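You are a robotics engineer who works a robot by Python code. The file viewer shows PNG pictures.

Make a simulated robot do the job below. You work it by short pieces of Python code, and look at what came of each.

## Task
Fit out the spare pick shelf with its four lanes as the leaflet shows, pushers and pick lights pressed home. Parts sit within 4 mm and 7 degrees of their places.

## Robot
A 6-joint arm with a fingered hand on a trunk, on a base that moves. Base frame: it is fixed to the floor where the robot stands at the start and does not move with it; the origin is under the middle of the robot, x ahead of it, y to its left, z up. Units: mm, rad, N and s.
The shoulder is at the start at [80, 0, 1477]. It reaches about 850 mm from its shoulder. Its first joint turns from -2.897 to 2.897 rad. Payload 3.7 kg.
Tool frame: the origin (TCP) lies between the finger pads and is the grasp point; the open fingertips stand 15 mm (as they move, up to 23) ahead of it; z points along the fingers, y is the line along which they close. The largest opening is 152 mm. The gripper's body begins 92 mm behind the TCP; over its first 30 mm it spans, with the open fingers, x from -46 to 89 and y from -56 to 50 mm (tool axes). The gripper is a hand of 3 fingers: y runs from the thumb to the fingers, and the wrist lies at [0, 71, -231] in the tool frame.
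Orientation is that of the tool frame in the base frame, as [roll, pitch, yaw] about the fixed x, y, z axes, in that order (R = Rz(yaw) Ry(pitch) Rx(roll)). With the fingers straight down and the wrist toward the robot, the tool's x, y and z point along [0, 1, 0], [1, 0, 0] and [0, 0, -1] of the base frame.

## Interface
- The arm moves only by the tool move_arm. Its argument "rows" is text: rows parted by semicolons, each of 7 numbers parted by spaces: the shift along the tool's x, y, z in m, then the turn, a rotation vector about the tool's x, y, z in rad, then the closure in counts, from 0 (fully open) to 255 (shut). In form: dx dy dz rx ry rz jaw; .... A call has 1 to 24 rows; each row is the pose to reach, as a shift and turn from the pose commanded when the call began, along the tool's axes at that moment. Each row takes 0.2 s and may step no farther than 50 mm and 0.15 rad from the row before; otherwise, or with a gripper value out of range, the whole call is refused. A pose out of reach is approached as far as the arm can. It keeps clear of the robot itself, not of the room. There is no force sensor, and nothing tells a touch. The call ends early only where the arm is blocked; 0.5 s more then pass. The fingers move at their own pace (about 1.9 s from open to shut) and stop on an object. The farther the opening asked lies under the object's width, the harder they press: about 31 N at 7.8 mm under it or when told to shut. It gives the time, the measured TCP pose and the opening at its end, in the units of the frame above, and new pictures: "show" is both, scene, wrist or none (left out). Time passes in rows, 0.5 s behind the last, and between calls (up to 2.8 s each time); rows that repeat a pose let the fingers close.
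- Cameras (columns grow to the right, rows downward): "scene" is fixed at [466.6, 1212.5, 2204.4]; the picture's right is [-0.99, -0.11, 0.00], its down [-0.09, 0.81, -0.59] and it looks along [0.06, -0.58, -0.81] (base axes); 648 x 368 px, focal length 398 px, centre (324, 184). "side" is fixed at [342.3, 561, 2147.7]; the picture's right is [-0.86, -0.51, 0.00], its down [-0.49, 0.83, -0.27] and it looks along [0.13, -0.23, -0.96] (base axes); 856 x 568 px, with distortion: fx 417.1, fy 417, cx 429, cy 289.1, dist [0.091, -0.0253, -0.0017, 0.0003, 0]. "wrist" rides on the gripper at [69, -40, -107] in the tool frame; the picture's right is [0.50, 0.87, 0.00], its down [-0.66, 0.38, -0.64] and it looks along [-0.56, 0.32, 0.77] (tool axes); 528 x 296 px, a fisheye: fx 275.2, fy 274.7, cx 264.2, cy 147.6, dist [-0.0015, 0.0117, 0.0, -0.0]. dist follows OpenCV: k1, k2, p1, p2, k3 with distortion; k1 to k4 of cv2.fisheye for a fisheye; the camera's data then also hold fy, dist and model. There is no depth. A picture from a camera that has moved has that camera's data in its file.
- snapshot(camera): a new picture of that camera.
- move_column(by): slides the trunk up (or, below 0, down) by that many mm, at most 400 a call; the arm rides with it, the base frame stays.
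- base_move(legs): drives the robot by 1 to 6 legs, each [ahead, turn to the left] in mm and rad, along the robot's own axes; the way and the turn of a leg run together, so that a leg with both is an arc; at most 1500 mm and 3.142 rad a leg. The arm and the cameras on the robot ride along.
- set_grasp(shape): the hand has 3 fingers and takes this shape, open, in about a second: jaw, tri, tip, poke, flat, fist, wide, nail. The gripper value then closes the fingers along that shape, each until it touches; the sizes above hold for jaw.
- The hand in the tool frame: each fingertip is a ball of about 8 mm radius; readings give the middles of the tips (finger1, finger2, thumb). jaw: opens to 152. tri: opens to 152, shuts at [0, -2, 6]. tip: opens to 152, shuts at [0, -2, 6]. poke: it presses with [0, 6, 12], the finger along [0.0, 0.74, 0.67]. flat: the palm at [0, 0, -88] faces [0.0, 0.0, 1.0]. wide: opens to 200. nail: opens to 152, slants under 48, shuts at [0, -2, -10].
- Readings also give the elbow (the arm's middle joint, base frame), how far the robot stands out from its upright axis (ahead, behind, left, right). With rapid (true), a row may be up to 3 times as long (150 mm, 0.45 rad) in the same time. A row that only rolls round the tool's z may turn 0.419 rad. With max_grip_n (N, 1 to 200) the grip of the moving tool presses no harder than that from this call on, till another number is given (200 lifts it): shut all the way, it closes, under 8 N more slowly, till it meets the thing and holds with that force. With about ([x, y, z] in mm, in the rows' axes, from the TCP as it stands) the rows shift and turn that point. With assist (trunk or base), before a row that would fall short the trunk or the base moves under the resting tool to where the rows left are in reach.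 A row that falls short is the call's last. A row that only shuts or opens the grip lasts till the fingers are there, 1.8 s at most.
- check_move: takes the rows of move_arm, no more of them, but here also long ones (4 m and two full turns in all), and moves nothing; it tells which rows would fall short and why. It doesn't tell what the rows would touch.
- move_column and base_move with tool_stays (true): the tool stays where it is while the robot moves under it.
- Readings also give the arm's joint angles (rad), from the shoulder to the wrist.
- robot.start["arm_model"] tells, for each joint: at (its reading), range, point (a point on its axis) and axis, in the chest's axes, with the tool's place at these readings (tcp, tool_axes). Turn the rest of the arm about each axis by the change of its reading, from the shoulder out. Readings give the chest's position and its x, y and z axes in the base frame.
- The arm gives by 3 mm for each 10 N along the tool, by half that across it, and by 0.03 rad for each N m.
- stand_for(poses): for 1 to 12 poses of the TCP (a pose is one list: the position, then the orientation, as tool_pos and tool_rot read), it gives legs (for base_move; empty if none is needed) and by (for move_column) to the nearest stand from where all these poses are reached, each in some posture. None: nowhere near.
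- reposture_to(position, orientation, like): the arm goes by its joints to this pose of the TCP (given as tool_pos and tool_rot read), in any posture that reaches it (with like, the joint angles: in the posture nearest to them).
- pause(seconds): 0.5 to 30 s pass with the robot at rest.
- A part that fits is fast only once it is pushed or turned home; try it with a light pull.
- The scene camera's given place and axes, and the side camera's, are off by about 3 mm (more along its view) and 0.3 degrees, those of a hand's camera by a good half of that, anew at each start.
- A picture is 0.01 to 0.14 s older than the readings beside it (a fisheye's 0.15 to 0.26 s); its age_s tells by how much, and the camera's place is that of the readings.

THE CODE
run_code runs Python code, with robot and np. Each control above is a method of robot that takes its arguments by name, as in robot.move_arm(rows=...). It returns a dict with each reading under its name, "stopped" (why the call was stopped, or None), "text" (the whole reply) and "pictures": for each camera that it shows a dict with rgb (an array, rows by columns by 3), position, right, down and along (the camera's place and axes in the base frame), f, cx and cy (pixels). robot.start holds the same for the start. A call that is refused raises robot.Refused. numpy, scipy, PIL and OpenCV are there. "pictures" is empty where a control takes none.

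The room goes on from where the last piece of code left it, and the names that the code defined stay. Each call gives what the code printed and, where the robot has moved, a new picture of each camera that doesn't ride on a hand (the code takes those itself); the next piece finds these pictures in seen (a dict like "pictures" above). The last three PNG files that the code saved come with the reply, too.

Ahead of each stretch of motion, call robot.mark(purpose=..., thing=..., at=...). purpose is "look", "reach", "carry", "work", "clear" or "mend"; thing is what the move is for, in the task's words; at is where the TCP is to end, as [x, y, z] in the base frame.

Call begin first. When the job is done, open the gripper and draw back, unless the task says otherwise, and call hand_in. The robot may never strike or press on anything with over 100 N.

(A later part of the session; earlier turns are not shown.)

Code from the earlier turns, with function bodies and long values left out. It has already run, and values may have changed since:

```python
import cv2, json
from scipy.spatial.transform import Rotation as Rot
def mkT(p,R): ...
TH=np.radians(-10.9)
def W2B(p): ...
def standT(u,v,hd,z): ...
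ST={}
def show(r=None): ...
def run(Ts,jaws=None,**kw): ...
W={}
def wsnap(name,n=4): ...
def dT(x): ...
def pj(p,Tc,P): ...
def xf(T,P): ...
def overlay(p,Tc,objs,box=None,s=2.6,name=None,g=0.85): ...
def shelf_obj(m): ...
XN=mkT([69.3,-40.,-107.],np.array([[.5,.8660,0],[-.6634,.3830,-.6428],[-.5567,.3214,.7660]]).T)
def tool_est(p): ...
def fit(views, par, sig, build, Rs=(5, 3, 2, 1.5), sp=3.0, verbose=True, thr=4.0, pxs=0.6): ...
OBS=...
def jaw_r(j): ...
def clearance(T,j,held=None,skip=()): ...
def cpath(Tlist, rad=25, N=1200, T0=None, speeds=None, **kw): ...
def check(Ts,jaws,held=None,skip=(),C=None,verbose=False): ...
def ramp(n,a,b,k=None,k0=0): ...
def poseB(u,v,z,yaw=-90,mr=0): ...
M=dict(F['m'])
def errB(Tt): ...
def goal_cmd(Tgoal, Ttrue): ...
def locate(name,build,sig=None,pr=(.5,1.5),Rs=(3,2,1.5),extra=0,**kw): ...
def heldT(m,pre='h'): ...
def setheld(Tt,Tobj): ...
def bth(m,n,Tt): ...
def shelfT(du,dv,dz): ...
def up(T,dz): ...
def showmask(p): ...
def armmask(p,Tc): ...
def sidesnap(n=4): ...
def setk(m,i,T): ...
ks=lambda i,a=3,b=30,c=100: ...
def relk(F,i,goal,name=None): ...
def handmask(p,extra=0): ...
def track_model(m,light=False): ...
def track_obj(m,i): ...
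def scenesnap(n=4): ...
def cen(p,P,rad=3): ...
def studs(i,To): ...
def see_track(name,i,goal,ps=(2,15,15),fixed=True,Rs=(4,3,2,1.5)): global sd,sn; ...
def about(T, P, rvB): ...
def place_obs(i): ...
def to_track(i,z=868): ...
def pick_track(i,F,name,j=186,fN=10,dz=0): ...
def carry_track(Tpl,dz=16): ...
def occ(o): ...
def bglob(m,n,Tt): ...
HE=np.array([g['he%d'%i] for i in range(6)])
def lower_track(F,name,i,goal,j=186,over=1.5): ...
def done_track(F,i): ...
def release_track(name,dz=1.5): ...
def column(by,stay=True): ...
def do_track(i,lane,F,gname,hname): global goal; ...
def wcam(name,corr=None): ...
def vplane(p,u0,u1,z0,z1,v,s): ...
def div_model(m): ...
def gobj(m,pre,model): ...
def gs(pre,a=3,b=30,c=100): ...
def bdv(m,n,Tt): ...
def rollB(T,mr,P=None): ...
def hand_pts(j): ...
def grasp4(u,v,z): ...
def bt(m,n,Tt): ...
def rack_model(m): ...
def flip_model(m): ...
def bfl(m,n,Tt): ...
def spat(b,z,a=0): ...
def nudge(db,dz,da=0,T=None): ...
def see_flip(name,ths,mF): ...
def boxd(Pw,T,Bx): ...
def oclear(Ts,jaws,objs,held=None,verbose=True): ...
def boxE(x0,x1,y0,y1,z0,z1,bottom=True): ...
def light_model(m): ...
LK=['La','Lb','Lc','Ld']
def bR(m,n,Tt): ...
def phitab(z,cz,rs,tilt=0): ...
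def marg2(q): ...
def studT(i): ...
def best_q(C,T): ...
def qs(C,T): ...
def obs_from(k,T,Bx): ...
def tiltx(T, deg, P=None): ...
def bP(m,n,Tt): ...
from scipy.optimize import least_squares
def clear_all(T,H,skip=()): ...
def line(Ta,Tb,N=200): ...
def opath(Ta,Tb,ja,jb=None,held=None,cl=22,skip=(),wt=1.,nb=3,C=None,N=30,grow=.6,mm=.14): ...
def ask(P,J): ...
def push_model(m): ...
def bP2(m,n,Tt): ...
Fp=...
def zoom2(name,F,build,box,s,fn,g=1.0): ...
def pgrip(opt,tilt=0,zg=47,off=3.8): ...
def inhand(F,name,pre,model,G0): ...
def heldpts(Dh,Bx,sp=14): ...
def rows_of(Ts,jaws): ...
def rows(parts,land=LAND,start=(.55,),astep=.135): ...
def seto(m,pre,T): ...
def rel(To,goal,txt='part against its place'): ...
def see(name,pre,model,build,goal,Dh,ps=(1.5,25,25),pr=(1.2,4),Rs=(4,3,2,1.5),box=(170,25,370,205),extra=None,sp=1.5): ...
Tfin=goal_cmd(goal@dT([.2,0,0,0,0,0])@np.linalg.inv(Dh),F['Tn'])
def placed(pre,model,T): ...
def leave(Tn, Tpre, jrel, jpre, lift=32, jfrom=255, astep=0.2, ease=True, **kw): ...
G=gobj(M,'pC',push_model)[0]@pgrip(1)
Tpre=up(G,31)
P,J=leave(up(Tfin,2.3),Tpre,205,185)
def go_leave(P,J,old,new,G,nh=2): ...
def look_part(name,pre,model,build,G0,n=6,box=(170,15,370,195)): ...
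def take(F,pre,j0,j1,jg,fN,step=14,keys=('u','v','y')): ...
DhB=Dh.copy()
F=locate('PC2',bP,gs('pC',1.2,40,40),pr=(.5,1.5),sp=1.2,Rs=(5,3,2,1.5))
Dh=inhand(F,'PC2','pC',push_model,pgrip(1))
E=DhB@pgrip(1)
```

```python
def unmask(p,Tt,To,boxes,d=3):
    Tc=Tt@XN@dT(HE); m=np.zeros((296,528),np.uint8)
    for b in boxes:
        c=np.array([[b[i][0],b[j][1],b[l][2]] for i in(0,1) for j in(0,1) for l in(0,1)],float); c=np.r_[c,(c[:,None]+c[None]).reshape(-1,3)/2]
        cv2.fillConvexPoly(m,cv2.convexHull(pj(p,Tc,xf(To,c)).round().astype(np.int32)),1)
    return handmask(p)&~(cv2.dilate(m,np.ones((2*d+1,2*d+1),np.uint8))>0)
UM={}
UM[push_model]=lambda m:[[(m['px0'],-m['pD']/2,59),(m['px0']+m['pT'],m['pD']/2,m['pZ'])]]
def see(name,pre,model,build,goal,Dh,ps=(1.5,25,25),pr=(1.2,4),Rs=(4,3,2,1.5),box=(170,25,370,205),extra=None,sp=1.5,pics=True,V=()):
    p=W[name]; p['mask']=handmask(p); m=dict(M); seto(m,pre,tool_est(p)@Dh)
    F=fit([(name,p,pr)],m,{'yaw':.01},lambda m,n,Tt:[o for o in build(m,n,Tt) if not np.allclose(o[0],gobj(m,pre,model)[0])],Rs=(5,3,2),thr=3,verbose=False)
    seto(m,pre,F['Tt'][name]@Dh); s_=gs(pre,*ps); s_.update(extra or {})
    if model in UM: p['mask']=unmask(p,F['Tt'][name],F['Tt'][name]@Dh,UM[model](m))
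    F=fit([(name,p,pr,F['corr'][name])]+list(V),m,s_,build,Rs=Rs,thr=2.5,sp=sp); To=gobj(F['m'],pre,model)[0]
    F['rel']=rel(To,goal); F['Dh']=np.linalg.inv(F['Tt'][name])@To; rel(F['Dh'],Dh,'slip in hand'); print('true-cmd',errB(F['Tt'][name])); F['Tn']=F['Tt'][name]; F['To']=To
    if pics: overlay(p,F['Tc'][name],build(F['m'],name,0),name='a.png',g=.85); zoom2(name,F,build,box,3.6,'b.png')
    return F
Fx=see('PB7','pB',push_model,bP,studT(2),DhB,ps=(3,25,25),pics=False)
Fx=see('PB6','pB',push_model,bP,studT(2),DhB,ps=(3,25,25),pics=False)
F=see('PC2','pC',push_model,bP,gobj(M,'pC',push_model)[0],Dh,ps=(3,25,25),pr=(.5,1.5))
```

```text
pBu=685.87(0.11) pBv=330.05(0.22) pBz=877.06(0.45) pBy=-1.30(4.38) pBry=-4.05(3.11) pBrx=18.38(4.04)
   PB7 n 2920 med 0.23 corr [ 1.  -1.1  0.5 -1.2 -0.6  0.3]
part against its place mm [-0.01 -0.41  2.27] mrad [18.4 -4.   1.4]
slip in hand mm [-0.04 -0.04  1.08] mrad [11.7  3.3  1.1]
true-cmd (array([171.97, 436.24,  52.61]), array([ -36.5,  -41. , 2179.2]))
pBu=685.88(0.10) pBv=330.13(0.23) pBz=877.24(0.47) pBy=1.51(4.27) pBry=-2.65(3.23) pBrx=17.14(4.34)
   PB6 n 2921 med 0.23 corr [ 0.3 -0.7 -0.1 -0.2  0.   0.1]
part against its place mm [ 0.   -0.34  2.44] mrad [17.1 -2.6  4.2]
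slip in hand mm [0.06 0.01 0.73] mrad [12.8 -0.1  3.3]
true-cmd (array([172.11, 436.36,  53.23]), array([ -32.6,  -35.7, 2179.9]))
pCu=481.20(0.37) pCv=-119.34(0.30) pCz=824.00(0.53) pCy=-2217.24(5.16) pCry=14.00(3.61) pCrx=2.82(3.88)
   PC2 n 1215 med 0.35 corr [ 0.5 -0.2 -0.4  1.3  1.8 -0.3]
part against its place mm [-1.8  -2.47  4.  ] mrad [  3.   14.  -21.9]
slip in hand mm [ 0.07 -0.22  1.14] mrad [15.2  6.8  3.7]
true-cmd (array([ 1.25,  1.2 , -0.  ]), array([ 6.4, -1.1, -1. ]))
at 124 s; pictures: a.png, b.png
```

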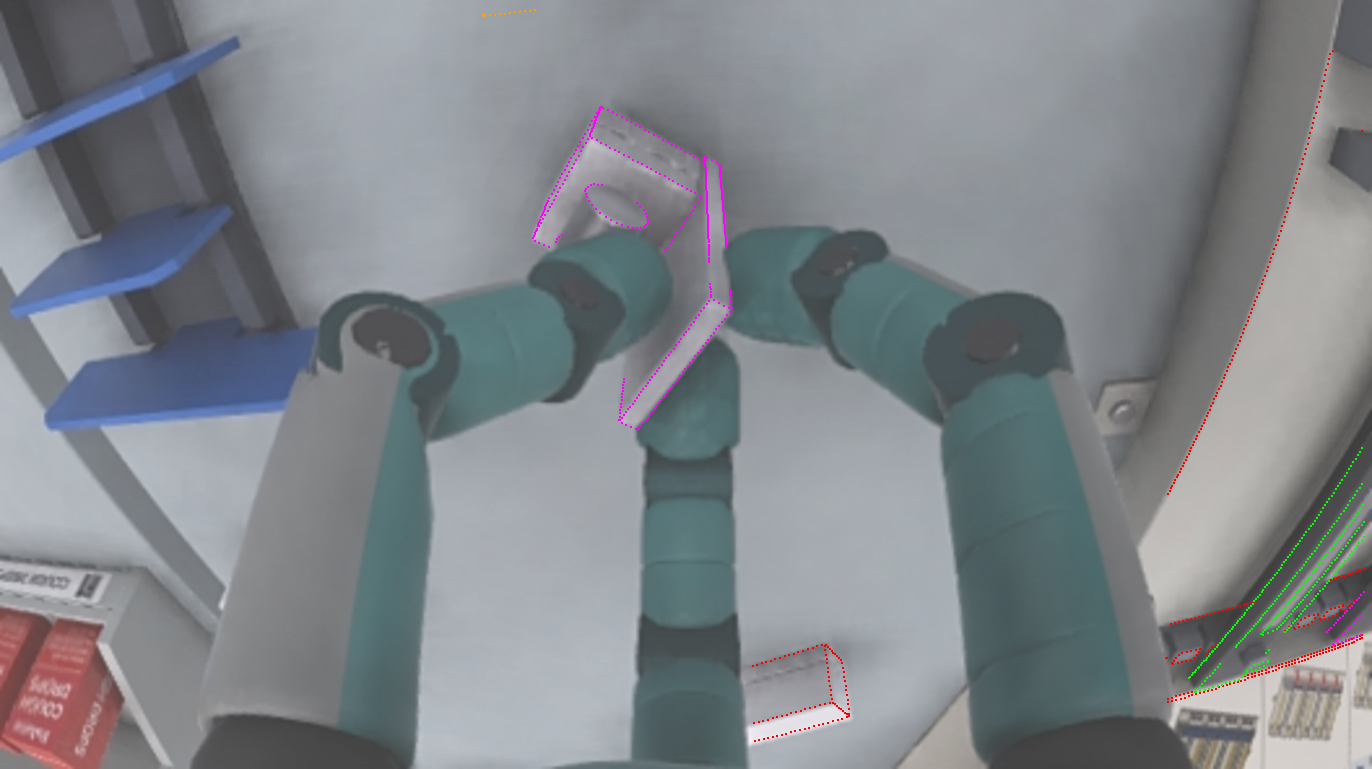

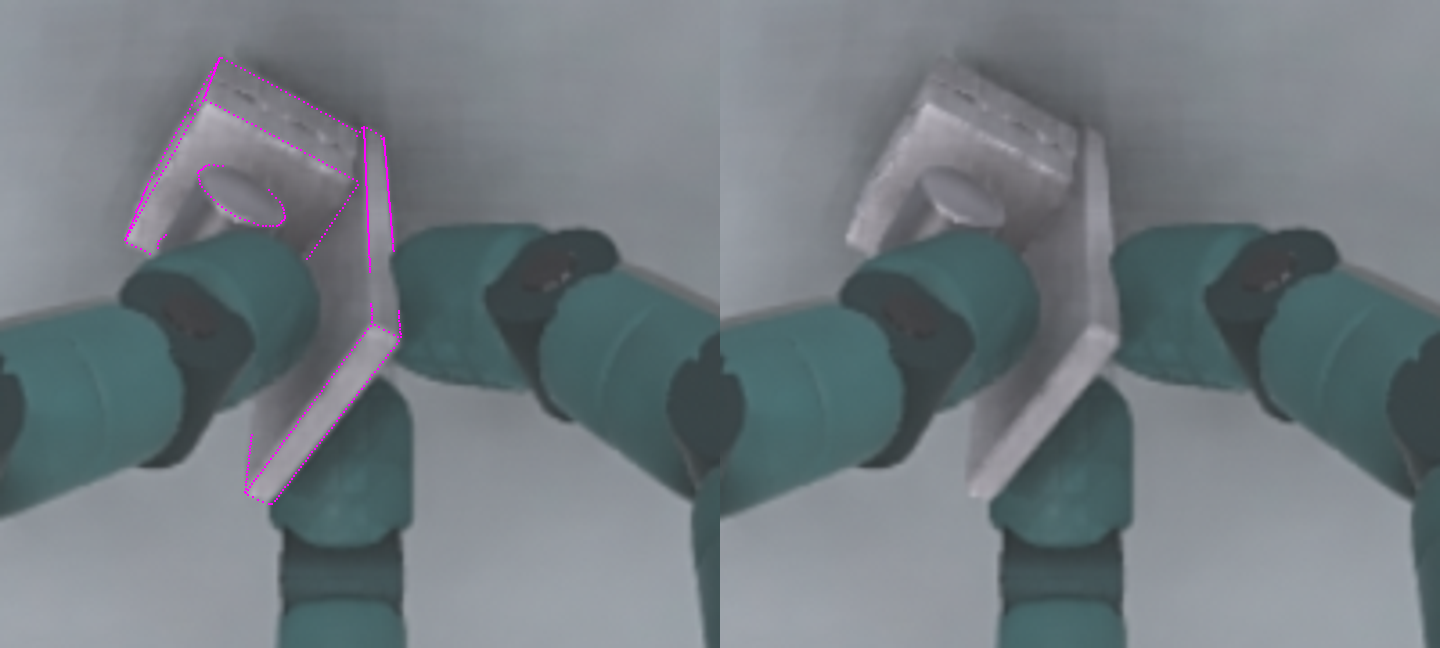

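```python
mB=Fp['m']
m=dict(M); m['bz']=820.3
for k in('u','v','y'): m['qa'+k]=mB['pB'+k]; m['qc'+k]=M['pC'+k]; m['qe'+k]=F['m']['pC'+k]; m['qs'+k]=Fx['m']['pB'+k]
m['qsrx']=0;m['qsry']=0; m['qeu']+=.8; m['qev']-=1
def bq(m,n,Tt):
    pre={'P0':'qa','PB1':'qa','PB2':'qa','PC1':'qc','PC2':'qe','PB6':'qs'}[n]; mm=dict(m); mm[pre+'z']=M['k2z'] if pre=='qs' else m['bz']
    for k in LK+['pA','pD_']: mm[k+'z']=m['bz']
    return [shelf_obj(mm)]+[track_obj(mm,i) for i in range(4)]+[gobj(mm,pre,push_model)]+[gobj(mm,k,light_model) for k in LK]
s_=dict(bz=1,pL=2,pW=2,pH=3,px0=.01,pT=1,pD=2,pZ=2,pcx=2,pcr=1.5,pcw=2,pcz=2,pz0=.5,lD=1,lL=1,lH=1,qsrx=5,qsry=5,qerx=8,qery=8)
for k in('qa','qc','qe','qs')+tuple(LK): s_.update({k+'u':2,k+'v':2,k+'y':30})
Fq=fit([(n,W[n],(.8,3)) for n in('P0','PB1','PB2','PC1','PC2','PB6')],m,s_,bq,Rs=(2.5,2,1.5,1.2),sp=1.5,thr=2)
```

```text
Traceback (most recent call last):
  File "code119", line 11, in <module>
    Fq=fit([(n,W[n],(.8,3)) for n in('P0','PB1','PB2','PC1','PC2','PB6')],m,s_,bq,Rs=(2.5,2,1.5,1.2),sp=1.5,thr=2)
  File "code22", line 28, in fit
    par=dict(par); names=list(sig); x0=np.array([par[k] for k in names],float); sg=np.array([sig[k] for k in names],float)
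                                                 ~~~^^^
KeyError: 'qerx'
at 124 s; pictures: none, as the robot has not moved
```

```python
m['qerx']=0;m['qery']=0
Fq=fit([(n,W[n],(.8,3)) for n in('P0','PB1','PB2','PC1','PC2','PB6')],m,s_,bq,Rs=(2.5,2,1.5,1.2),sp=1.5,thr=2)
print(W2B(studT(2)[:3,3]))
```

```text
bz=820.81(0.27) pL=26.99(0.21) pW=28.00(0.16) pH=20.57(0.26) px0=-17.16(0.01) pT=4.21(0.07) pD=31.45(0.17) pZ=61.41(0.25) pcx=2.38(0.12) pcr=7.21(0.09) pcw=13.45(0.20) pcz=28.60(0.33) pz0=1.03(0.39) lD=22.01(0.21) lL=70.39(0.27) lH=30.60(0.20) qsrx=1.55(3.74) qsry=-5.78(2.75) qerx=-8.57(4.14) qery=-0.08(3.62) qau=613.64(0.19) qav=-83.18(0.32) qay=2966.17(4.13) qcu=483.27(0.28) qcv=-121.79(0.34) qcy=-2184.03(6.44) qeu=483.09(0.43) qev=-119.45(0.41) qey=-2225.54(5.45) qsu=685.28(0.15) qsv=331.32(0.17) qsy=1.49(4.40) Lau=643.15(0.38) Lav=-284.12(0.54) Lay=-866.69(7.19) Lbu=736.52(0.22) Lbv=-88.84(0.26) Lby=3606.12(5.06) Lcu=901.91(1.37) Lcv=-269.49(1.07) Lcy=144.95(26.58) Ldu=938.10(0.97) Ldv=-159.44(0.61) Ldy=2438.48(19.53)
   P0 n 4265 med 0.24 corr [1.9 0.6 0.2 1.  0.1 0.8]
   PB1 n 809 med 0.23 corr [ 0.3  0.2 -0.2  1.6  3.4 -0.7]
   PB2 n 817 med 0.22 corr [ 0.1  0.9 -0.5  0.6  1.8 -0. ]
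   PC1 n 1355 med 0.31 corr [ 0.4  0.  -0.6  5.   0.5  0.4]
   PC2 n 1191 med 0.31 corr [ 0.4  0.1 -0.5  1.6  1.5 -1.6]
   PB6 n 2893 med 0.21 corr [ 0.2 -0.7  0.  -0.8  0.1 -0.2]
[685.87660087 330.46601377 874.79644596]
at 124 s; pictures: none, as the robot has not moved
```

```python
for k in('pL','pW','pH','pT','pD','pZ','pcx','pcr','pcw','pcz','pz0','lD','lL','lH')+tuple(a+b for a in LK for b in 'uvy'): M[k]=Fq['m'][k]
BZ=820.8
for k in LK+['pA','pD_']: M[k+'z']=BZ
Dh=np.linalg.inv(Fq['Tt']['PC2'])@bq(Fq['m'],'PC2',0)[5][0]; E=Dh@pgrip(1); print(E[:3,3].round(2),(Rot.from_matrix(E[:3,:3]).as_rotvec()*1000).round())
def plan_carry(pre,Bx,Dh,goal,j,lift=14,over=28,hover=13,astep=.2,**kw):
    HP=heldpts(Dh,Bx); OBS.pop(pre,None); Tpl=goal@np.linalg.inv(Dh); Ta=up(ST['cmd'],lift); Tb=up(Tpl,over); Tc_=up(Tpl,hover)
    kw.setdefault('grow',.35); D=opath(Ta,Tb,j,held=HP,**kw)
    P=rows([(line(ST['cmd'],Ta),14),(D,46),(line(Tb,Tc_),16)],astep=astep); return P,HP,Tpl
goal=studT(3); P,HP,Tpl=plan_carry('pC',push_model(M)[1][:2],Dh,goal,250); mm_,cl_=check(P,250,HP,verbose=True); t=ask(P,255)
if mm_>.1 and cl_>2 and 'every row' in t and len(P)<=24:
    robot.mark(purpose='carry',thing='pusher',at=Tpl[:3,3].round().tolist())
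    run(P,255,rapid=True); show(); wsnap('PC3',6); F=see('PC3','pC',push_model,bP,goal,Dh,ps=(1,30,30))
```

```text
[ 0.26  0.7  -0.28] [ 7. 10. 31.]
0 [ 493.2 -106.9  880.9] 250 [ 1.11  0.05  1.55 -0.69 -1.52 -1.68] m 0.49 6 bench
1 [506.9 -89.8 895.1] 250 [ 1.04  0.03  1.64 -0.69 -1.55 -1.73] m 0.46 20 bench
2 [529.  -55.1 909.6] 250 [ 0.91 -0.02  1.74 -0.69 -1.57 -1.78] m 0.44 35 bench
3 [548.4 -17.4 923.4] 250 [ 0.77 -0.05  1.82 -0.69 -1.6  -1.83] m 0.41 49 bench
4 [565.9  21.7 934.8] 250 [ 0.63 -0.06  1.88 -0.69 -1.63 -1.88] m 0.37 41 deck
5 [583.3  61.2 943.7] 250 [ 0.49 -0.05  1.91 -0.68 -1.66 -1.93] m 0.35 39 deck
6 [602.1 100.8 950.3] 250 [ 0.35 -0.02  1.91 -0.67 -1.67 -1.98] m 0.34 26 trk0
7 [622.8 139.5 955.4] 250 [ 0.24  0.02  1.88 -0.66 -1.65 -2.02] m 0.36 26 trk0
8 [645.7 177.5 959.8] 250 [ 0.14  0.07  1.84 -0.64 -1.61 -2.07] m 0.39 30 stud0
9 [669.4 214.5 964.1] 250 [ 0.06  0.12  1.79 -0.62 -1.56 -2.11] m 0.45 27 stud1
10 [692.4 251.4 968.4] 250 [-0.01  0.17  1.73 -0.6  -1.48 -2.16] m 0.53 31 stud1
11 [712.2 290.8 972.5] 250 [-0.07  0.22  1.67 -0.57 -1.4  -2.21] m 0.61 28 pB
12 [722.4 333.5 974.2] 250 [-0.13  0.26  1.61 -0.53 -1.32 -2.27] m 0.69 23 pB
13 [713.9 376.4 970.4] 250 [-0.21  0.29  1.56 -0.49 -1.27 -2.33] m 0.67 22 pB
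14 [688.9 411.5 962. ] 250 [-0.3   0.3   1.52 -0.46 -1.26 -2.39] m 0.61 26 stud3
15 [666.8 431.3 950.5] 250 [-0.36  0.29  1.49 -0.44 -1.25 -2.42] m 0.58 13 stud3
16 [666.8 431.3 942.8] 250 [-0.36  0.29  1.47 -0.44 -1.22 -2.41] m 0.60 5 stud3
17 [666.8 431.3 940.5] 250 [-0.36  0.29  1.46 -0.44 -1.21 -2.4 ] m 0.60 3 stud3
18 [666.8 431.3 940.2] 250 [-0.36  0.29  1.46 -0.44 -1.21 -2.4 ] m 0.60 3 stud3
19 [666.8 431.3 940.2] 250 [-0.36  0.29  1.46 -0.44 -1.21 -2.4 ] m 0.60 3 stud3
rows 20 margin 0.34 dq 0.14 clear 3 stud3@18
every row is in reach
fingertips at the last pose, as now bent (base frame): [[729.0, 288.0, 936.0], [733.0, 307.0, 935.0], [748.0, 295.0, 935.0]]
t 129.0 at [666.9 432.1 941.6] meas-cmd [0.1 0.8 1.4] [ 2. -6.  3.] open 8.1 chest 1476.3
t 129.0 stopped None tcpB [666.9 432.1 941.6] rot [3.141, 0.012, -1.73] open 8.1 q [-0.358, 0.291, 0.0, 1.459, -0.445, -1.206, -2.402]
  tips [[6.3, 4.1, 3.8], [-6.0, 4.1, 4.2], [0.3, -12.4, 5.9]] base [225.2 134.4] 20.9 chest z 1476.3
pCu=686.67(0.12) pCv=433.47(0.22) pCz=891.51(0.46) pCy=29.43(4.02) pCry=23.56(3.51) pCrx=37.74(3.86)
   PC3 n 2212 med 0.24 corr [ 0.8 -0.8 -0.3  3.1 -1.6  1.8]
part against its place mm [ 1.68  2.47 17.  ] mrad [37.3 24.2 32.1]
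slip in hand mm [-0.17  1.68  2.11] mrad [33.3 32.  30.5]
true-cmd (array([1.46, 0.55, 1.74]), array([ 4.2, -7.8,  1.4]))
at 129 s; pictures: scene, side, a.png, b.png
```

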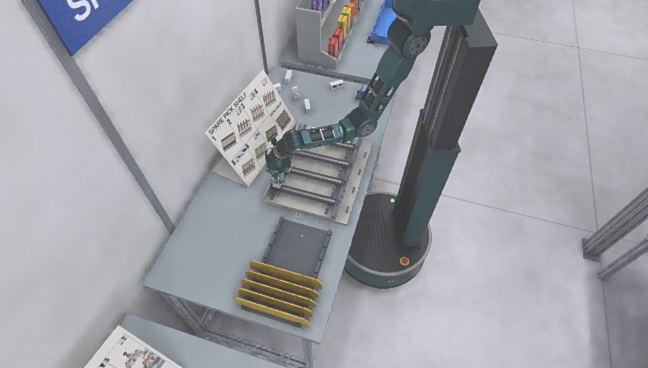

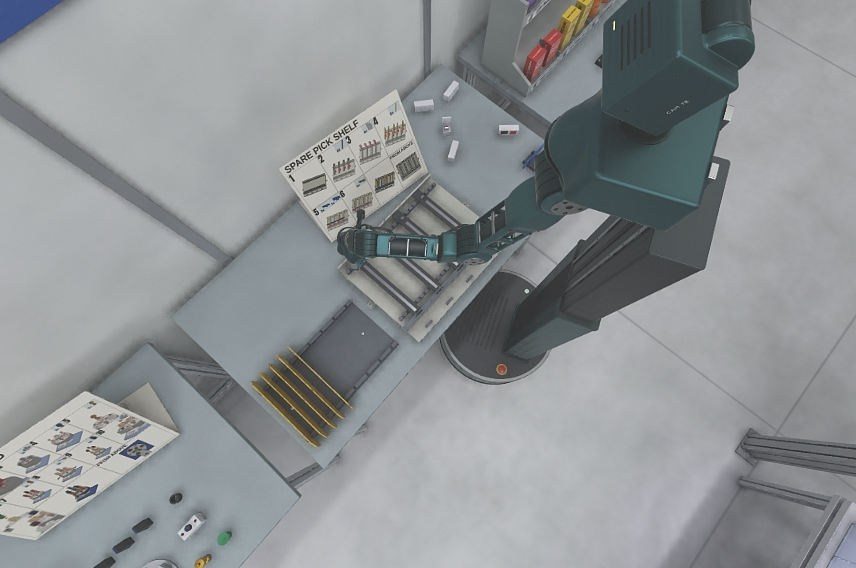

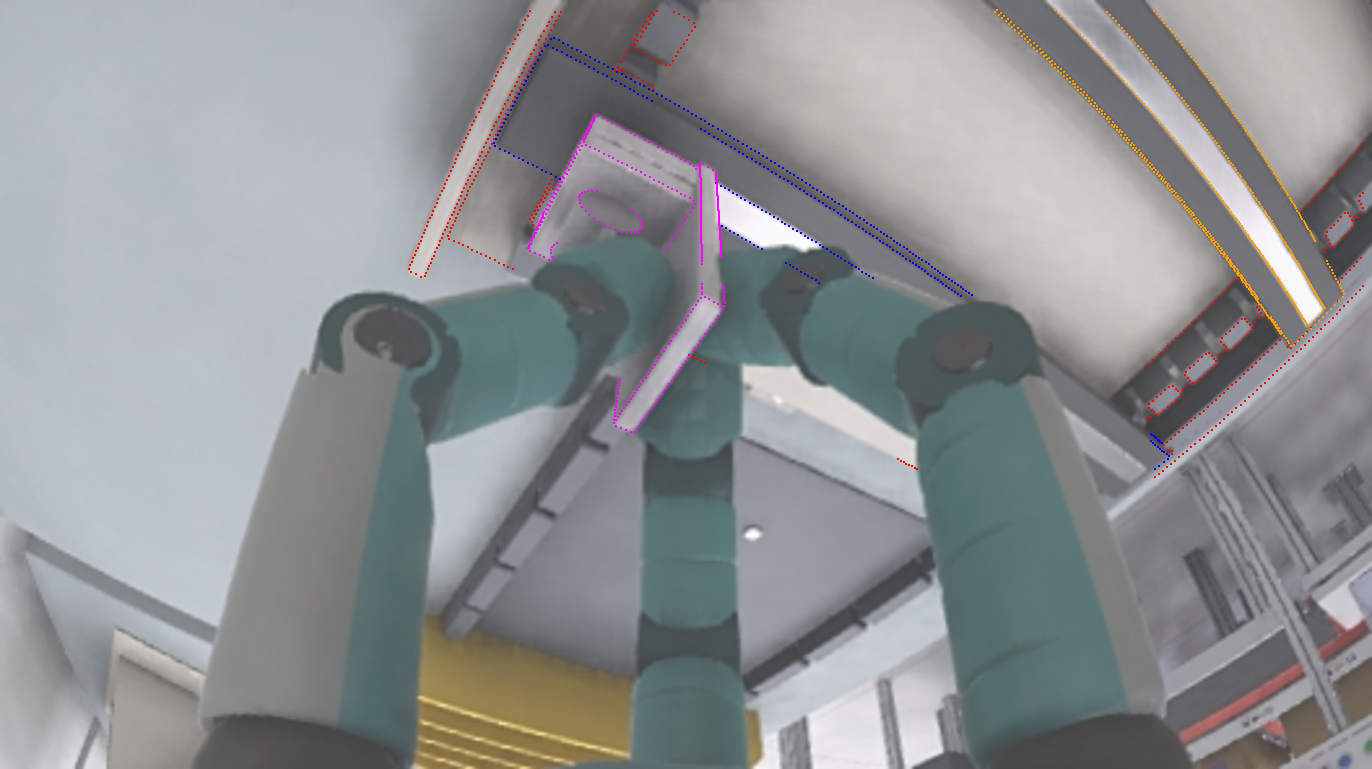

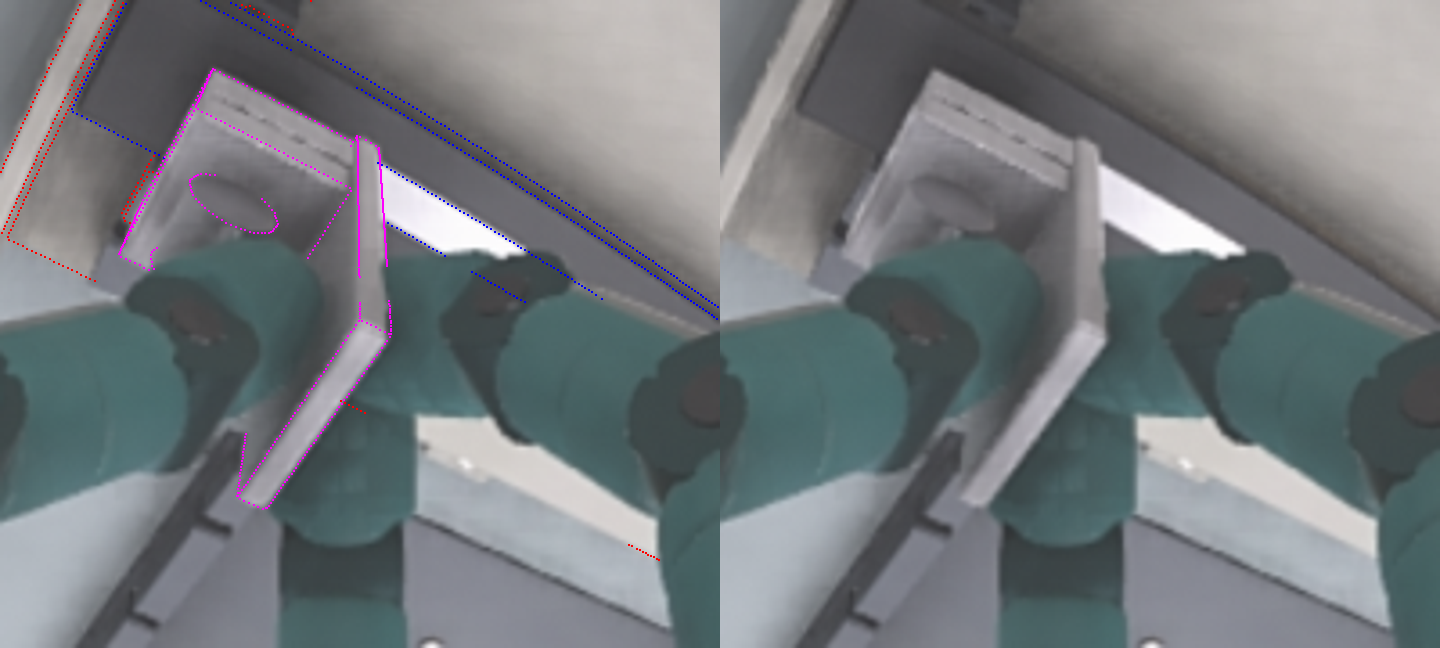

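```python
def insert(F,goal,j,zs=(12.5,10.8,10,8,5.5,3,.5,.5),off=(0,0,0)):
    Tfin=goal_cmd(goal@dT([*off,0,0,0])@np.linalg.inv(F['Dh']),F['Tn'])
    if np.linalg.norm(Rot.from_matrix(Tfin[:3,:3]@ST['cmd'][:3,:3].T).as_rotvec())<.006:
        Tfin=mkT(ST['cmd'][:3,3]+(goal@dT([*off,0,0,0]))[:3,3]-F['To'][:3,3],ST['cmd'][:3,:3])
    run([up(Tfin,z) for z in zs],j); return Tfin
Dh=F['Dh']; E=Dh@pgrip(1); print(E[:3,3].round(2),(Rot.from_matrix(E[:3,:3]).as_rotvec()*1000).round())
Tfin=insert(F,goal,255,off=(-.2,.2,0)); show(); wsnap('PC4',6); F=see('PC4','pC',push_model,bP,goal,Dh,ps=(1,20,20))
```

```text
[ 0.93 -0.82 -2.94] [-25. -23.   1.]
t 131.1 at [663.8 431.3 924.9] meas-cmd [ 0.1 -0.3  1.6] [ 1. -2. -1.] open 7.7 chest 1476.3
t 131.1 stopped None tcpB [663.8 431.3 924.9] rot [-3.122, -0.026, -1.766] open 7.7 q [-0.393, 0.295, 0.0, 1.384, -0.532, -1.183, -2.311]
  tips [[6.3, 4.1, 3.8], [-6.0, 4.1, 4.2], [0.3, -12.4, 5.9]] base [225.2 134.4] 20.8 chest z 1476.3
pCu=684.60(0.11) pCv=430.47(0.20) pCz=876.28(0.43) pCy=-4.08(3.94) pCry=-3.70(3.29) pCrx=6.28(3.62)
   PC4 n 2271 med 0.25 corr [ 0.7 -0.5 -0.5  2.9 -1.6  1.7]
part against its place mm [-0.38 -0.53  1.76] mrad [ 6.3 -3.7 -0.9]
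slip in hand mm [0.22 0.08 0.77] mrad [ 7.4 -5.5  2.5]
true-cmd (array([ 1.15, -0.14,  2.27]), array([ 2.7, -6.1, -1.7]))
at 131 s; pictures: scene, side, a.png, b.png
```

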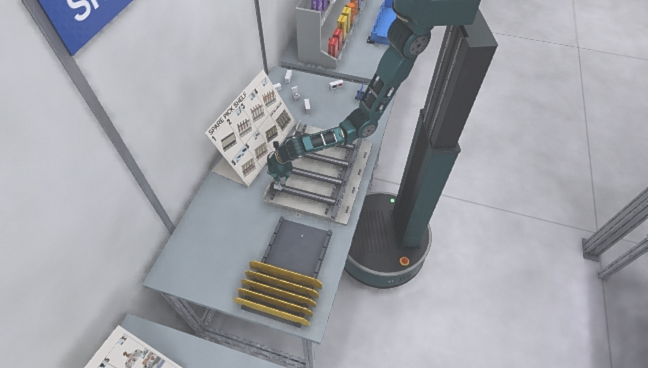

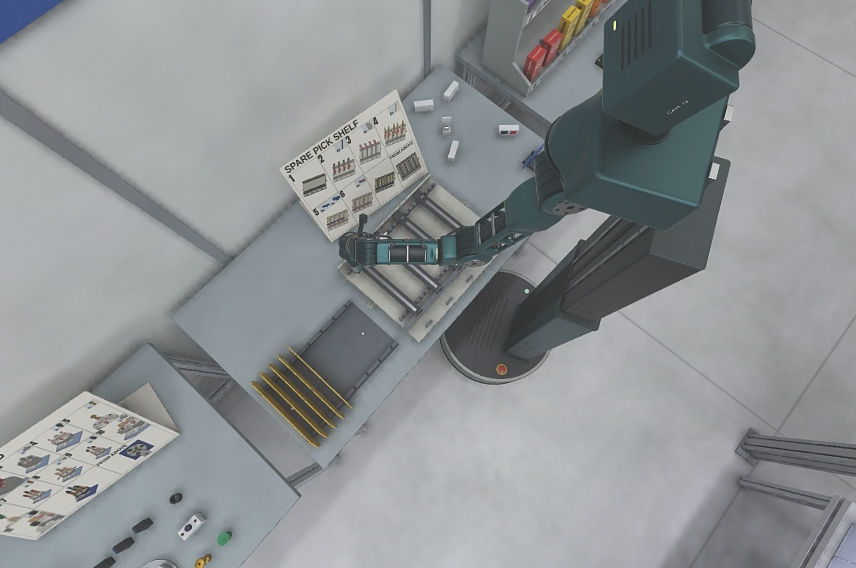

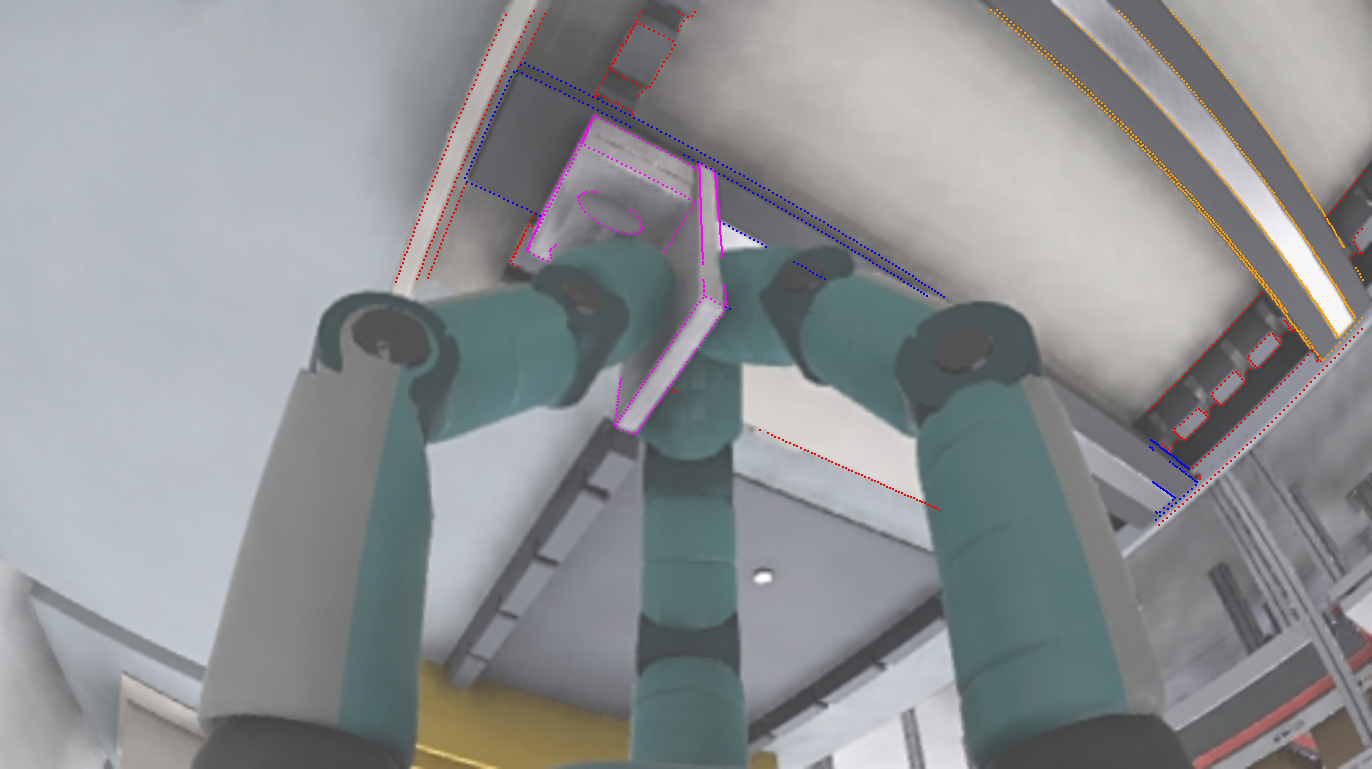

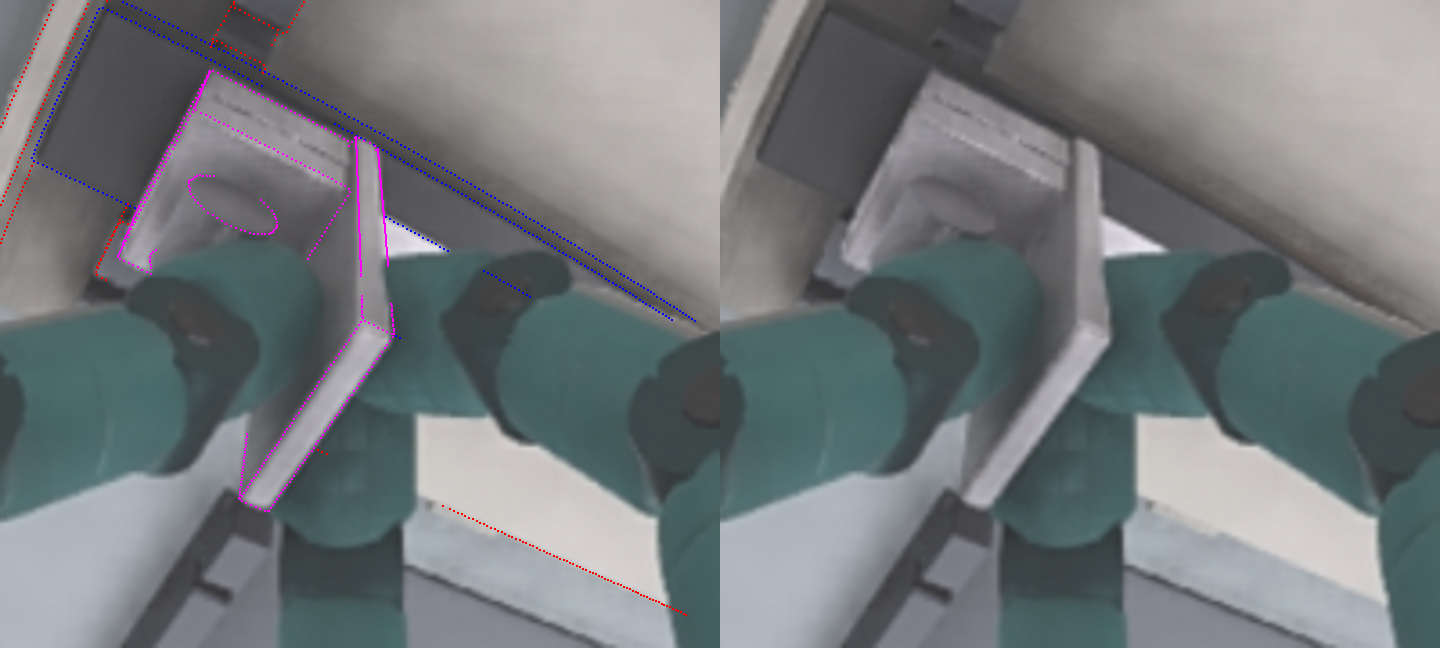

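```python
def press_pull(name,pre,i,F,Tfin,press=-8,pull=5.5):
    robot.mark(purpose='work',thing='pusher',at=Tfin[:3,3].round().tolist())
    run([up(Tfin,z) for z in(-2.5,-5.5,press,press)],255); z0=ST['T'][2,3]
    run([up(Tfin,z) for z in(-2,2.5,pull,pull)],255); print('rose by',ST['T'][2,3]-z0); wsnap(name,6); k='k%d'%i
    F8=see(name,pre,push_model,bP,studT(i),F['Dh'],ps=(1,20,20),extra={k+'z':3,k+'ry':20,k+'rx':30,k+'v':1,k+'u':1})
    rel(F8['To'],track_obj(F8['m'],i)[0]@mkT([M['tu'],0,0],np.eye(3)),'against the stud'); print('track at the stud rose',W2B(xf(track_obj(F8['m'],i)[0],[M['tu'],0,0]))[2]-M[k+'z']); return F8
F8=press_pull('PC5','pC',3,F,Tfin)
```

```text
t 132.1 at [662.7 430.9 924. ] meas-cmd [-1.  -0.7  9.2] [ 4. -9.  1.] open 8.4 chest 1476.2
t 133.1 at [664.2 432.2 928.1] meas-cmd [ 0.4  0.6 -0.2] [ 1. -3.  2.] open 8.0 chest 1476.2
rose by 4.100000000000023
pCu=684.75(0.12) pCv=430.25(0.22) pCz=878.63(0.45) pCy=-2.98(4.07) pCry=-10.48(3.39) pCrx=0.22(3.70) k3z=875.87(0.45) k3ry=-9.91(3.38) k3rx=-13.64(18.88) k3v=431.17(0.21) k3u=580.55(0.18)
   PC5 n 2281 med 0.25 corr [ 1.7 -1.   0.7  2.8 -1.3  3.4]
part against its place mm [-0.23 -0.75  4.12] mrad [  0.2 -10.5   0.1]
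slip in hand mm [ 0.64 -0.24  0.43] mrad [-6.2 -7.6  1.6]
true-cmd (array([ 0.7 , -0.1 , -0.79]), array([ 2.8, -5.2, -2.1]))
against the stud mm [ 0.05 -0.62  1.72] mrad [13.9 -0.6  0.1]
track at the stud rose 2.3923004099186755
at 133 s; pictures: scene, side, a.png, b.png
```

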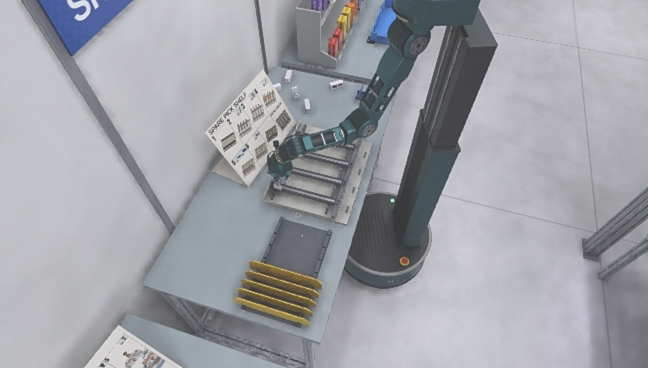

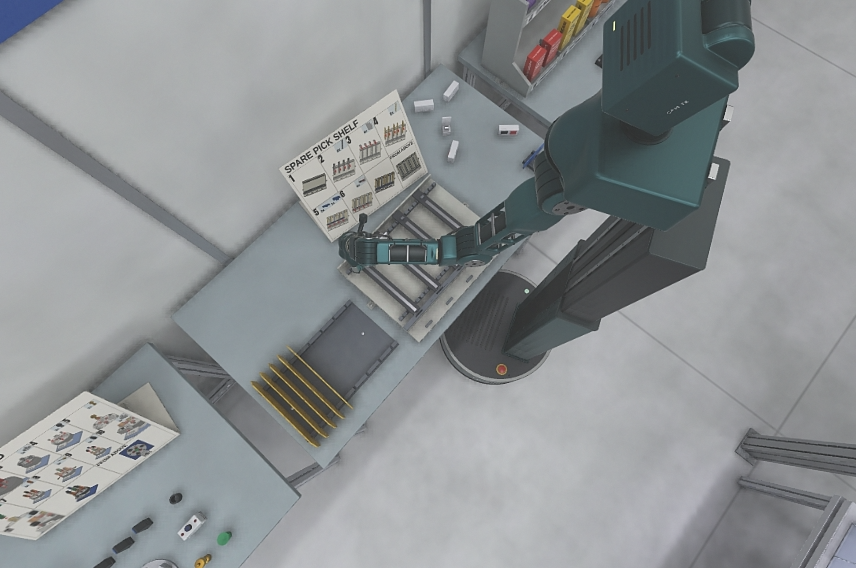

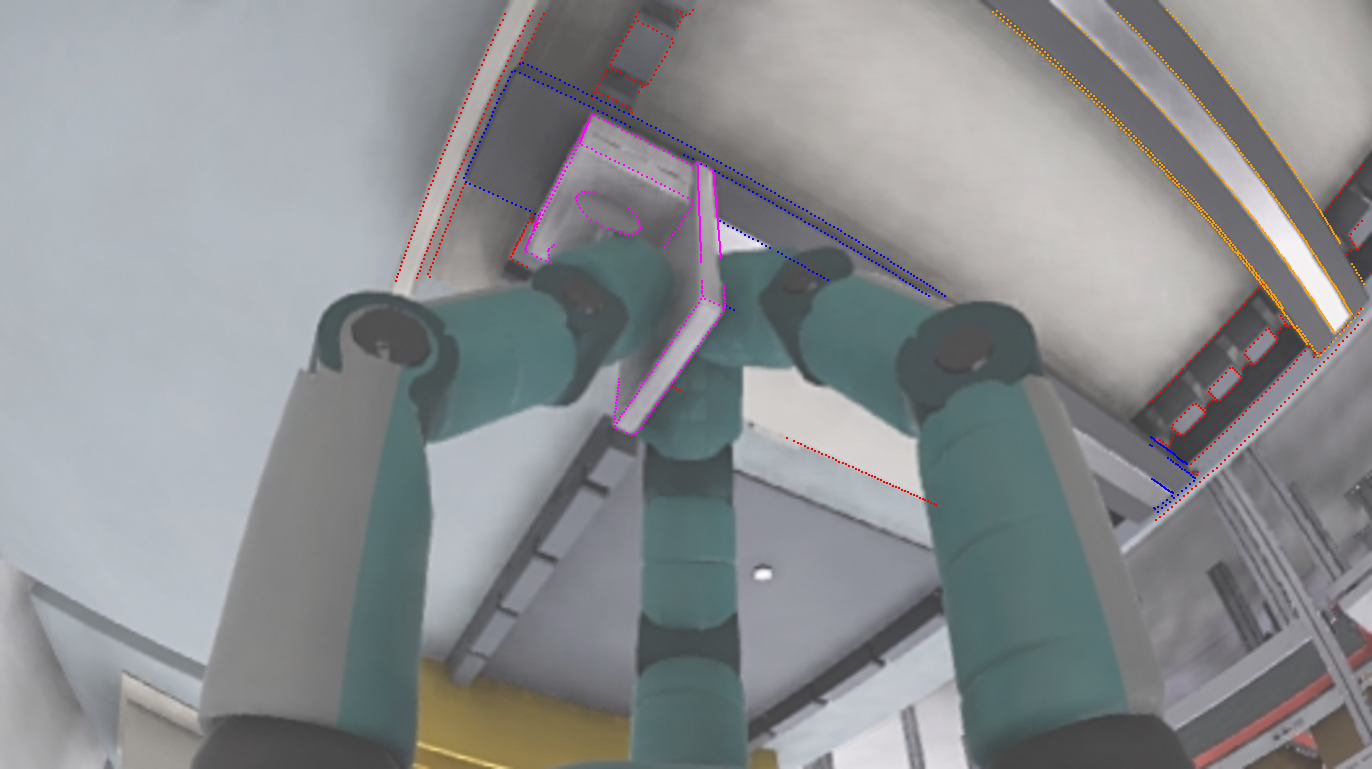

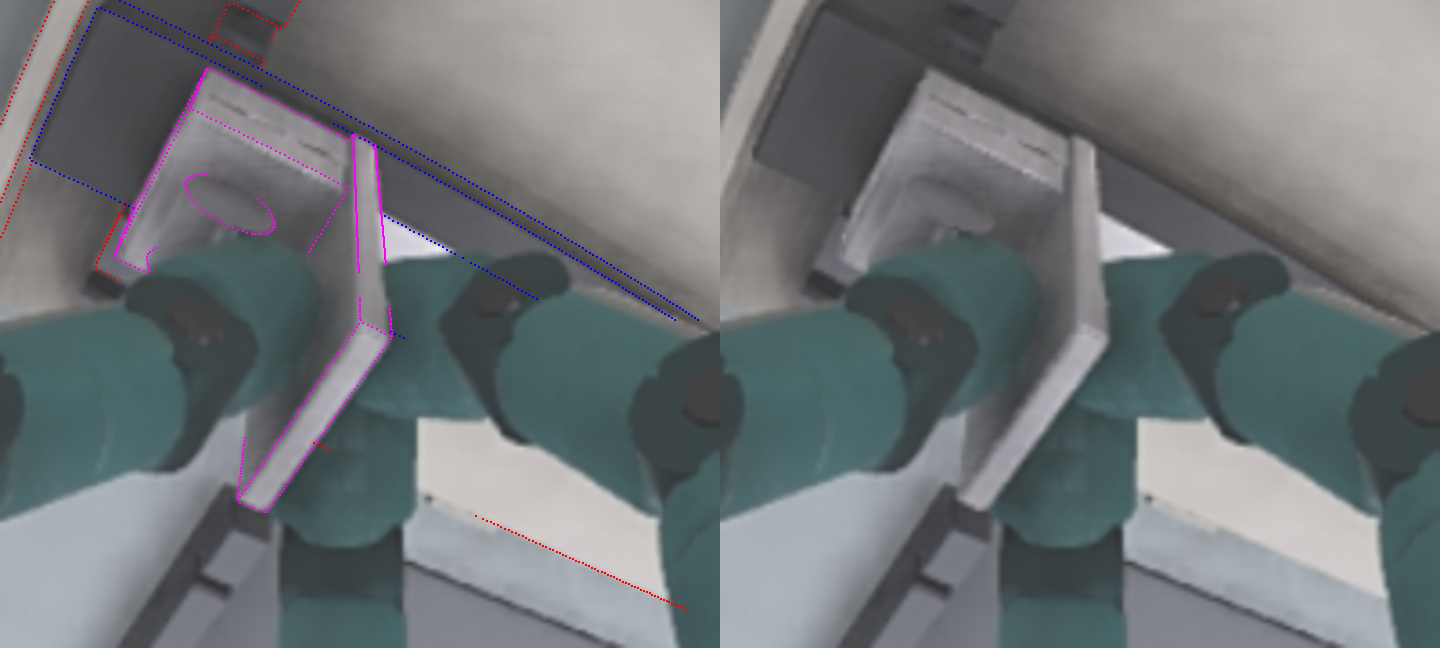

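```python
placed('pC',push_model,studT(3))
GA=gobj(M,'pA',push_model)[0]@pgrip(1); GD=gobj(M,'pD_',push_model)[0]@pgrip(1); print(W2B(GA[:3,3]).round(),W2B(GD[:3,3]).round())
for (u,v,hd) in((350,30,0),(365,30,0),(365,45,0),(355,35,-8),(372,35,0)):
    print((u,v,hd),'D',qs(standT(u,v,hd,1477),GD),'| up31',qs(standT(u,v,hd,1477),up(GD,31)),'| s1',qs(standT(u,v,hd,1477),studT(1)@pgrip(1)))
    for cz in(1477,1465,1450,1435):
        C=standT(u,v,hd,cz); print('    ',cz,'A',qs(C,GA),'| pre',max((qs(C,tiltx(up(GA,31),d)) for d in(0,2,4,6)),key=lambda s:-9 if s=='none' or float(s.split()[2])<.42 else float(s.split()[0][1:])))
```

```text
[ 825. -154.  874.] [ 432. -112.  874.]
(350, 30, 0) D m0.14 q4 1.93 q6 -1.87 q7 -1.14 | up31 m0.05 q4 2.05 q6 -1.96 q7 -1.21 | s1 m0.66 q4 1.91 q6 -1.34 q7 -2.26
     1477 A none | pre none
     1465 A none | pre m0.05 q4 0.51 q6 -1.95 q7 0.28
     1450 A none | pre m-0.00 q4 0.51 q6 -2.01 q7 0.28
     1435 A m0.06 q4 0.50 q6 -1.94 q7 0.27 | pre m-0.06 q4 0.50 q6 -2.06 q7 0.29
(365, 30, 0) D m0.19 q4 1.94 q6 -1.81 q7 -1.20 | up31 m0.10 q4 2.06 q6 -1.90 q7 -1.28 | s1 m0.63 q4 1.93 q6 -1.37 q7 -2.22
     1477 A none | pre m0.03 q4 0.60 q6 -1.98 q7 0.27
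     1465 A none | pre m-0.01 q4 0.58 q6 -2.02 q7 0.27
     1450 A m0.06 q4 0.55 q6 -1.95 q7 0.26 | pre m-0.07 q4 0.58 q6 -2.08 q7 0.27
     1435 A m-0.04 q4 0.70 q6 -2.05 q7 0.28 | pre m-0.12 q4 0.57 q6 -2.13 q7 0.28
(365, 45, 0) D m0.20 q4 1.91 q6 -1.81 q7 -1.24 | up31 m0.11 q4 2.04 q6 -1.90 q7 -1.31 | s1 m0.60 q4 1.96 q6 -1.35 q7 -2.25
     1477 A none | pre m0.09 q4 0.46 q6 -1.91 q7 0.23
     1465 A none | pre m0.07 q4 0.42 q6 -1.94 q7 0.23
     1450 A m0.14 q4 0.38 q6 -1.86 q7 0.22 | pre m-0.06 q4 0.61 q6 -2.07 q7 0.25
     1435 A m0.00 q4 0.60 q6 -2.01 q7 0.24 | pre m-0.12 q4 0.61 q6 -2.13 q7 0.25
(355, 35, -8) D m0.15 q4 1.94 q6 -1.86 q7 -1.14 | up31 m0.06 q4 2.07 q6 -1.95 q7 -1.21 | s1 m0.65 q4 1.90 q6 -1.36 q7 -2.23
     1477 A none | pre m0.09 q4 0.48 q6 -1.91 q7 0.28
     1465 A none | pre m0.06 q4 0.44 q6 -1.94 q7 0.27
     1450 A m0.14 q4 0.40 q6 -1.87 q7 0.27 | pre m0.01 q4 0.44 q6 -2.00 q7 0.28
     1435 A m0.01 q4 0.61 q6 -2.00 q7 0.29 | pre m-0.04 q4 0.42 q6 -2.05 q7 0.28
(372, 35, 0) D m0.22 q4 1.94 q6 -1.78 q7 -1.25 | up31 m0.13 q4 2.06 q6 -1.87 q7 -1.32 | s1 m0.61 q4 1.95 q6 -1.37 q7 -2.21
     1477 A none | pre m0.05 q4 0.49 q6 -1.96 q7 0.24
     1465 A m0.17 q4 0.39 q6 -1.84 q7 0.22 | pre m0.02 q4 0.45 q6 -1.99 q7 0.24
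     1450 A m0.03 q4 0.61 q6 -1.98 q7 0.25 | pre m-0.04 q4 0.45 q6 -2.04 q7 0.24
     1435 A m-0.07 q4 0.74 q6 -2.07 q7 0.27 | pre m-0.16 q4 0.63 q6 -2.16 q7 0.27
at 133 s; pictures: none, as the robot has not moved
```

```python
def basepose(): 
    x=ST['r']['robot x, y, heading']; p=W2B([x[0],x[1],0]); return np.array([p[0],p[1],x[2]-TH])
def drive_sim(legs,p0=None,n=25):
    p=basepose() if p0 is None else np.array(p0,float); out=[p.copy()]
    for L,a in legs:
        for i in range(n): h=p[2]+a/n/2; p=p+[L/n*np.cos(h),L/n*np.sin(h),a/n]; out.append(p.copy())
    return np.array(out)
def drive_check(legs,j=None,held=None,skip=()):
    O=drive_sim(legs); cz=ST['C'][2,3]; Trel=np.linalg.inv(standT(*O[0][:2],np.degrees(O[0][2]),cz))@ST['T']
    col=max(p[0]+x*np.cos(p[2])-y*np.sin(p[2]) for p in O for x in(-65,-265) for y in(-115,115))
    leg=min(np.hypot(p[0]-377,p[1]-v) for p in O for v in(-304,905))
    cl=min(clearance(standT(p[0],p[1],np.degrees(p[2]),cz)@Trel,ST['jaw'] if j is None else j,held,skip) for p in O)
    print('ends',O[-1][:2].round(1),np.degrees(O[-1][2]).round(1),'column to bench edge %.0f'%(342-col),'base centre to leg %.0f'%leg,'hand %.0f %s'%cl); return O
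def two_legs(goal,L1):
    g=np.array([goal[0],goal[1],np.radians(goal[2])])
    f=lambda x:(drive_sim([[L1,x[0]],[x[1],x[2]]])[-1]-g)*[1,1,200]
    x=least_squares(f,[-1,200,1] if goal[1]<basepose()[1] else [1,200,-1],x_scale=[1,200,1]).x; return [[L1,float(x[0])],[float(x[1]),float(x[2])]]
legs=two_legs((365,35,0),-60); print(legs)
S1=standT(365,35,0,ST['C'][2,3])
Ttr=about(up(GD,66),GD[:3,3],[0,0,350]); print(qs(S1,Ttr))
Tnow=ST['C']@np.linalg.inv(S1)@Ttr; print(W2B(Tnow[:3,3]))
Tn=up(Tfin,1.5); P,J=leave(Tn,Tnow,205,185,astep=.135); P=[up(Tfin,2),up(Tfin,-1)]+P; J=[255,255]+J; check(P[4:],J[4:],verbose=True); t=ask(P,J)
```

```text
[[-60, -1.4855274355310604], [237.12890581096863, 1.1222865470636785]]
m0.22 q4 2.23 q6 -1.79 q7 -1.60
[341.22551248  22.73927323 939.81580727]
0 [663.7 431.6 936.2] 205 [-0.39  0.3   1.43 -0.52 -1.23 -2.33] m 0.67 -8 pC
1 [662.7 429.8 957.8] 205 [-0.4   0.3   1.51 -0.51 -1.3  -2.37] m 0.63 8 pC
2 [645.  401.4 977.3] 203 [-0.39  0.23  1.68 -0.57 -1.45 -2.31] m 0.55 32 pC
3 [624.6 371.5 991.3] 202 [-0.38  0.16  1.83 -0.62 -1.58 -2.25] m 0.42 48 pB
4 [602.3 338.5 998. ] 201 [-0.35  0.09  1.96 -0.64 -1.69 -2.19] m 0.32 63 pB
5 [578.6 302.1 998.2] 200 [-0.31 -0.    2.07 -0.66 -1.76 -2.13] m 0.24 84 pB
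6 [554.4 264.7 994.2] 199 [-0.24 -0.09  2.16 -0.66 -1.81 -2.07] m 0.20 103 trk1
7 [530.9 229.5 988.9] 197 [-0.16 -0.18  2.23 -0.66 -1.84 -2.02] m 0.17 98 trk1
8 [508.3 197.5 983.8] 196 [-0.06 -0.26  2.27 -0.66 -1.85 -1.97] m 0.15 94 trk1
9 [487.7 170.  979.5] 195 [ 0.04 -0.32  2.31 -0.66 -1.86 -1.93] m 0.14 88 trk0
10 [469.4 146.8 975.9] 194 [ 0.14 -0.37  2.32 -0.66 -1.87 -1.89] m 0.14 84 trk0
11 [452.5 126.2 972.6] 193 [ 0.25 -0.41  2.33 -0.67 -1.87 -1.85] m 0.14 82 trk0
12 [437.3 108.2 969.2] 192 [ 0.36 -0.44  2.34 -0.67 -1.86 -1.81] m 0.14 79 trk0
13 [423.3  92.  965.7] 190 [ 0.47 -0.46  2.33 -0.68 -1.86 -1.78] m 0.15 76 trk0
14 [410.   77.3 961.9] 189 [ 0.59 -0.47  2.32 -0.69 -1.85 -1.75] m 0.16 77 trk0
15 [396.5  63.3 957.6] 188 [ 0.71 -0.48  2.31 -0.69 -1.84 -1.71] m 0.17 75 front
16 [383.   50.6 953. ] 187 [ 0.83 -0.48  2.29 -0.7  -1.83 -1.68] m 0.18 71 front
17 [368.3  38.9 948.2] 186 [ 0.96 -0.48  2.27 -0.7  -1.81 -1.65] m 0.19 71 front
18 [352.3  28.4 943.1] 185 [ 1.08 -0.48  2.25 -0.71 -1.8  -1.62] m 0.21 77 front
19 [344.2  24.1 940.7] 185 [ 1.14 -0.48  2.24 -0.71 -1.79 -1.61] m 0.22 82 front
20 [341.2  22.7 939.8] 185 [ 1.16 -0.48  2.23 -0.71 -1.79 -1.6 ] m 0.22 84 front
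21 [341.2  22.7 939.8] 185 [ 1.16 -0.48  2.23 -0.71 -1.79 -1.6 ] m 0.22 84 front
22 [341.2  22.7 939.8] 185 [ 1.16 -0.48  2.23 -0.71 -1.79 -1.6 ] m 0.22 84 front
rows 23 margin 0.14 dq 0.17 clear -8 pC@0
would fall short: row 14, 15, 16, 17, 18, 19, 20, 21, 22, 23, 24 (row 14: the arm would meet the robot's body; short by 18.0 mm and 0.087 rad; another posture of the arm reaches the last pose; with assist the robot looks for a place from which the rows are in reach)
fingertips at the last pose, as now bent (base frame): [[340.0, -36.0, 936.0], [345.0, -47.0, 935.0], [329.0, -48.0, 933.0]]
at 133 s; pictures: scene, side
```

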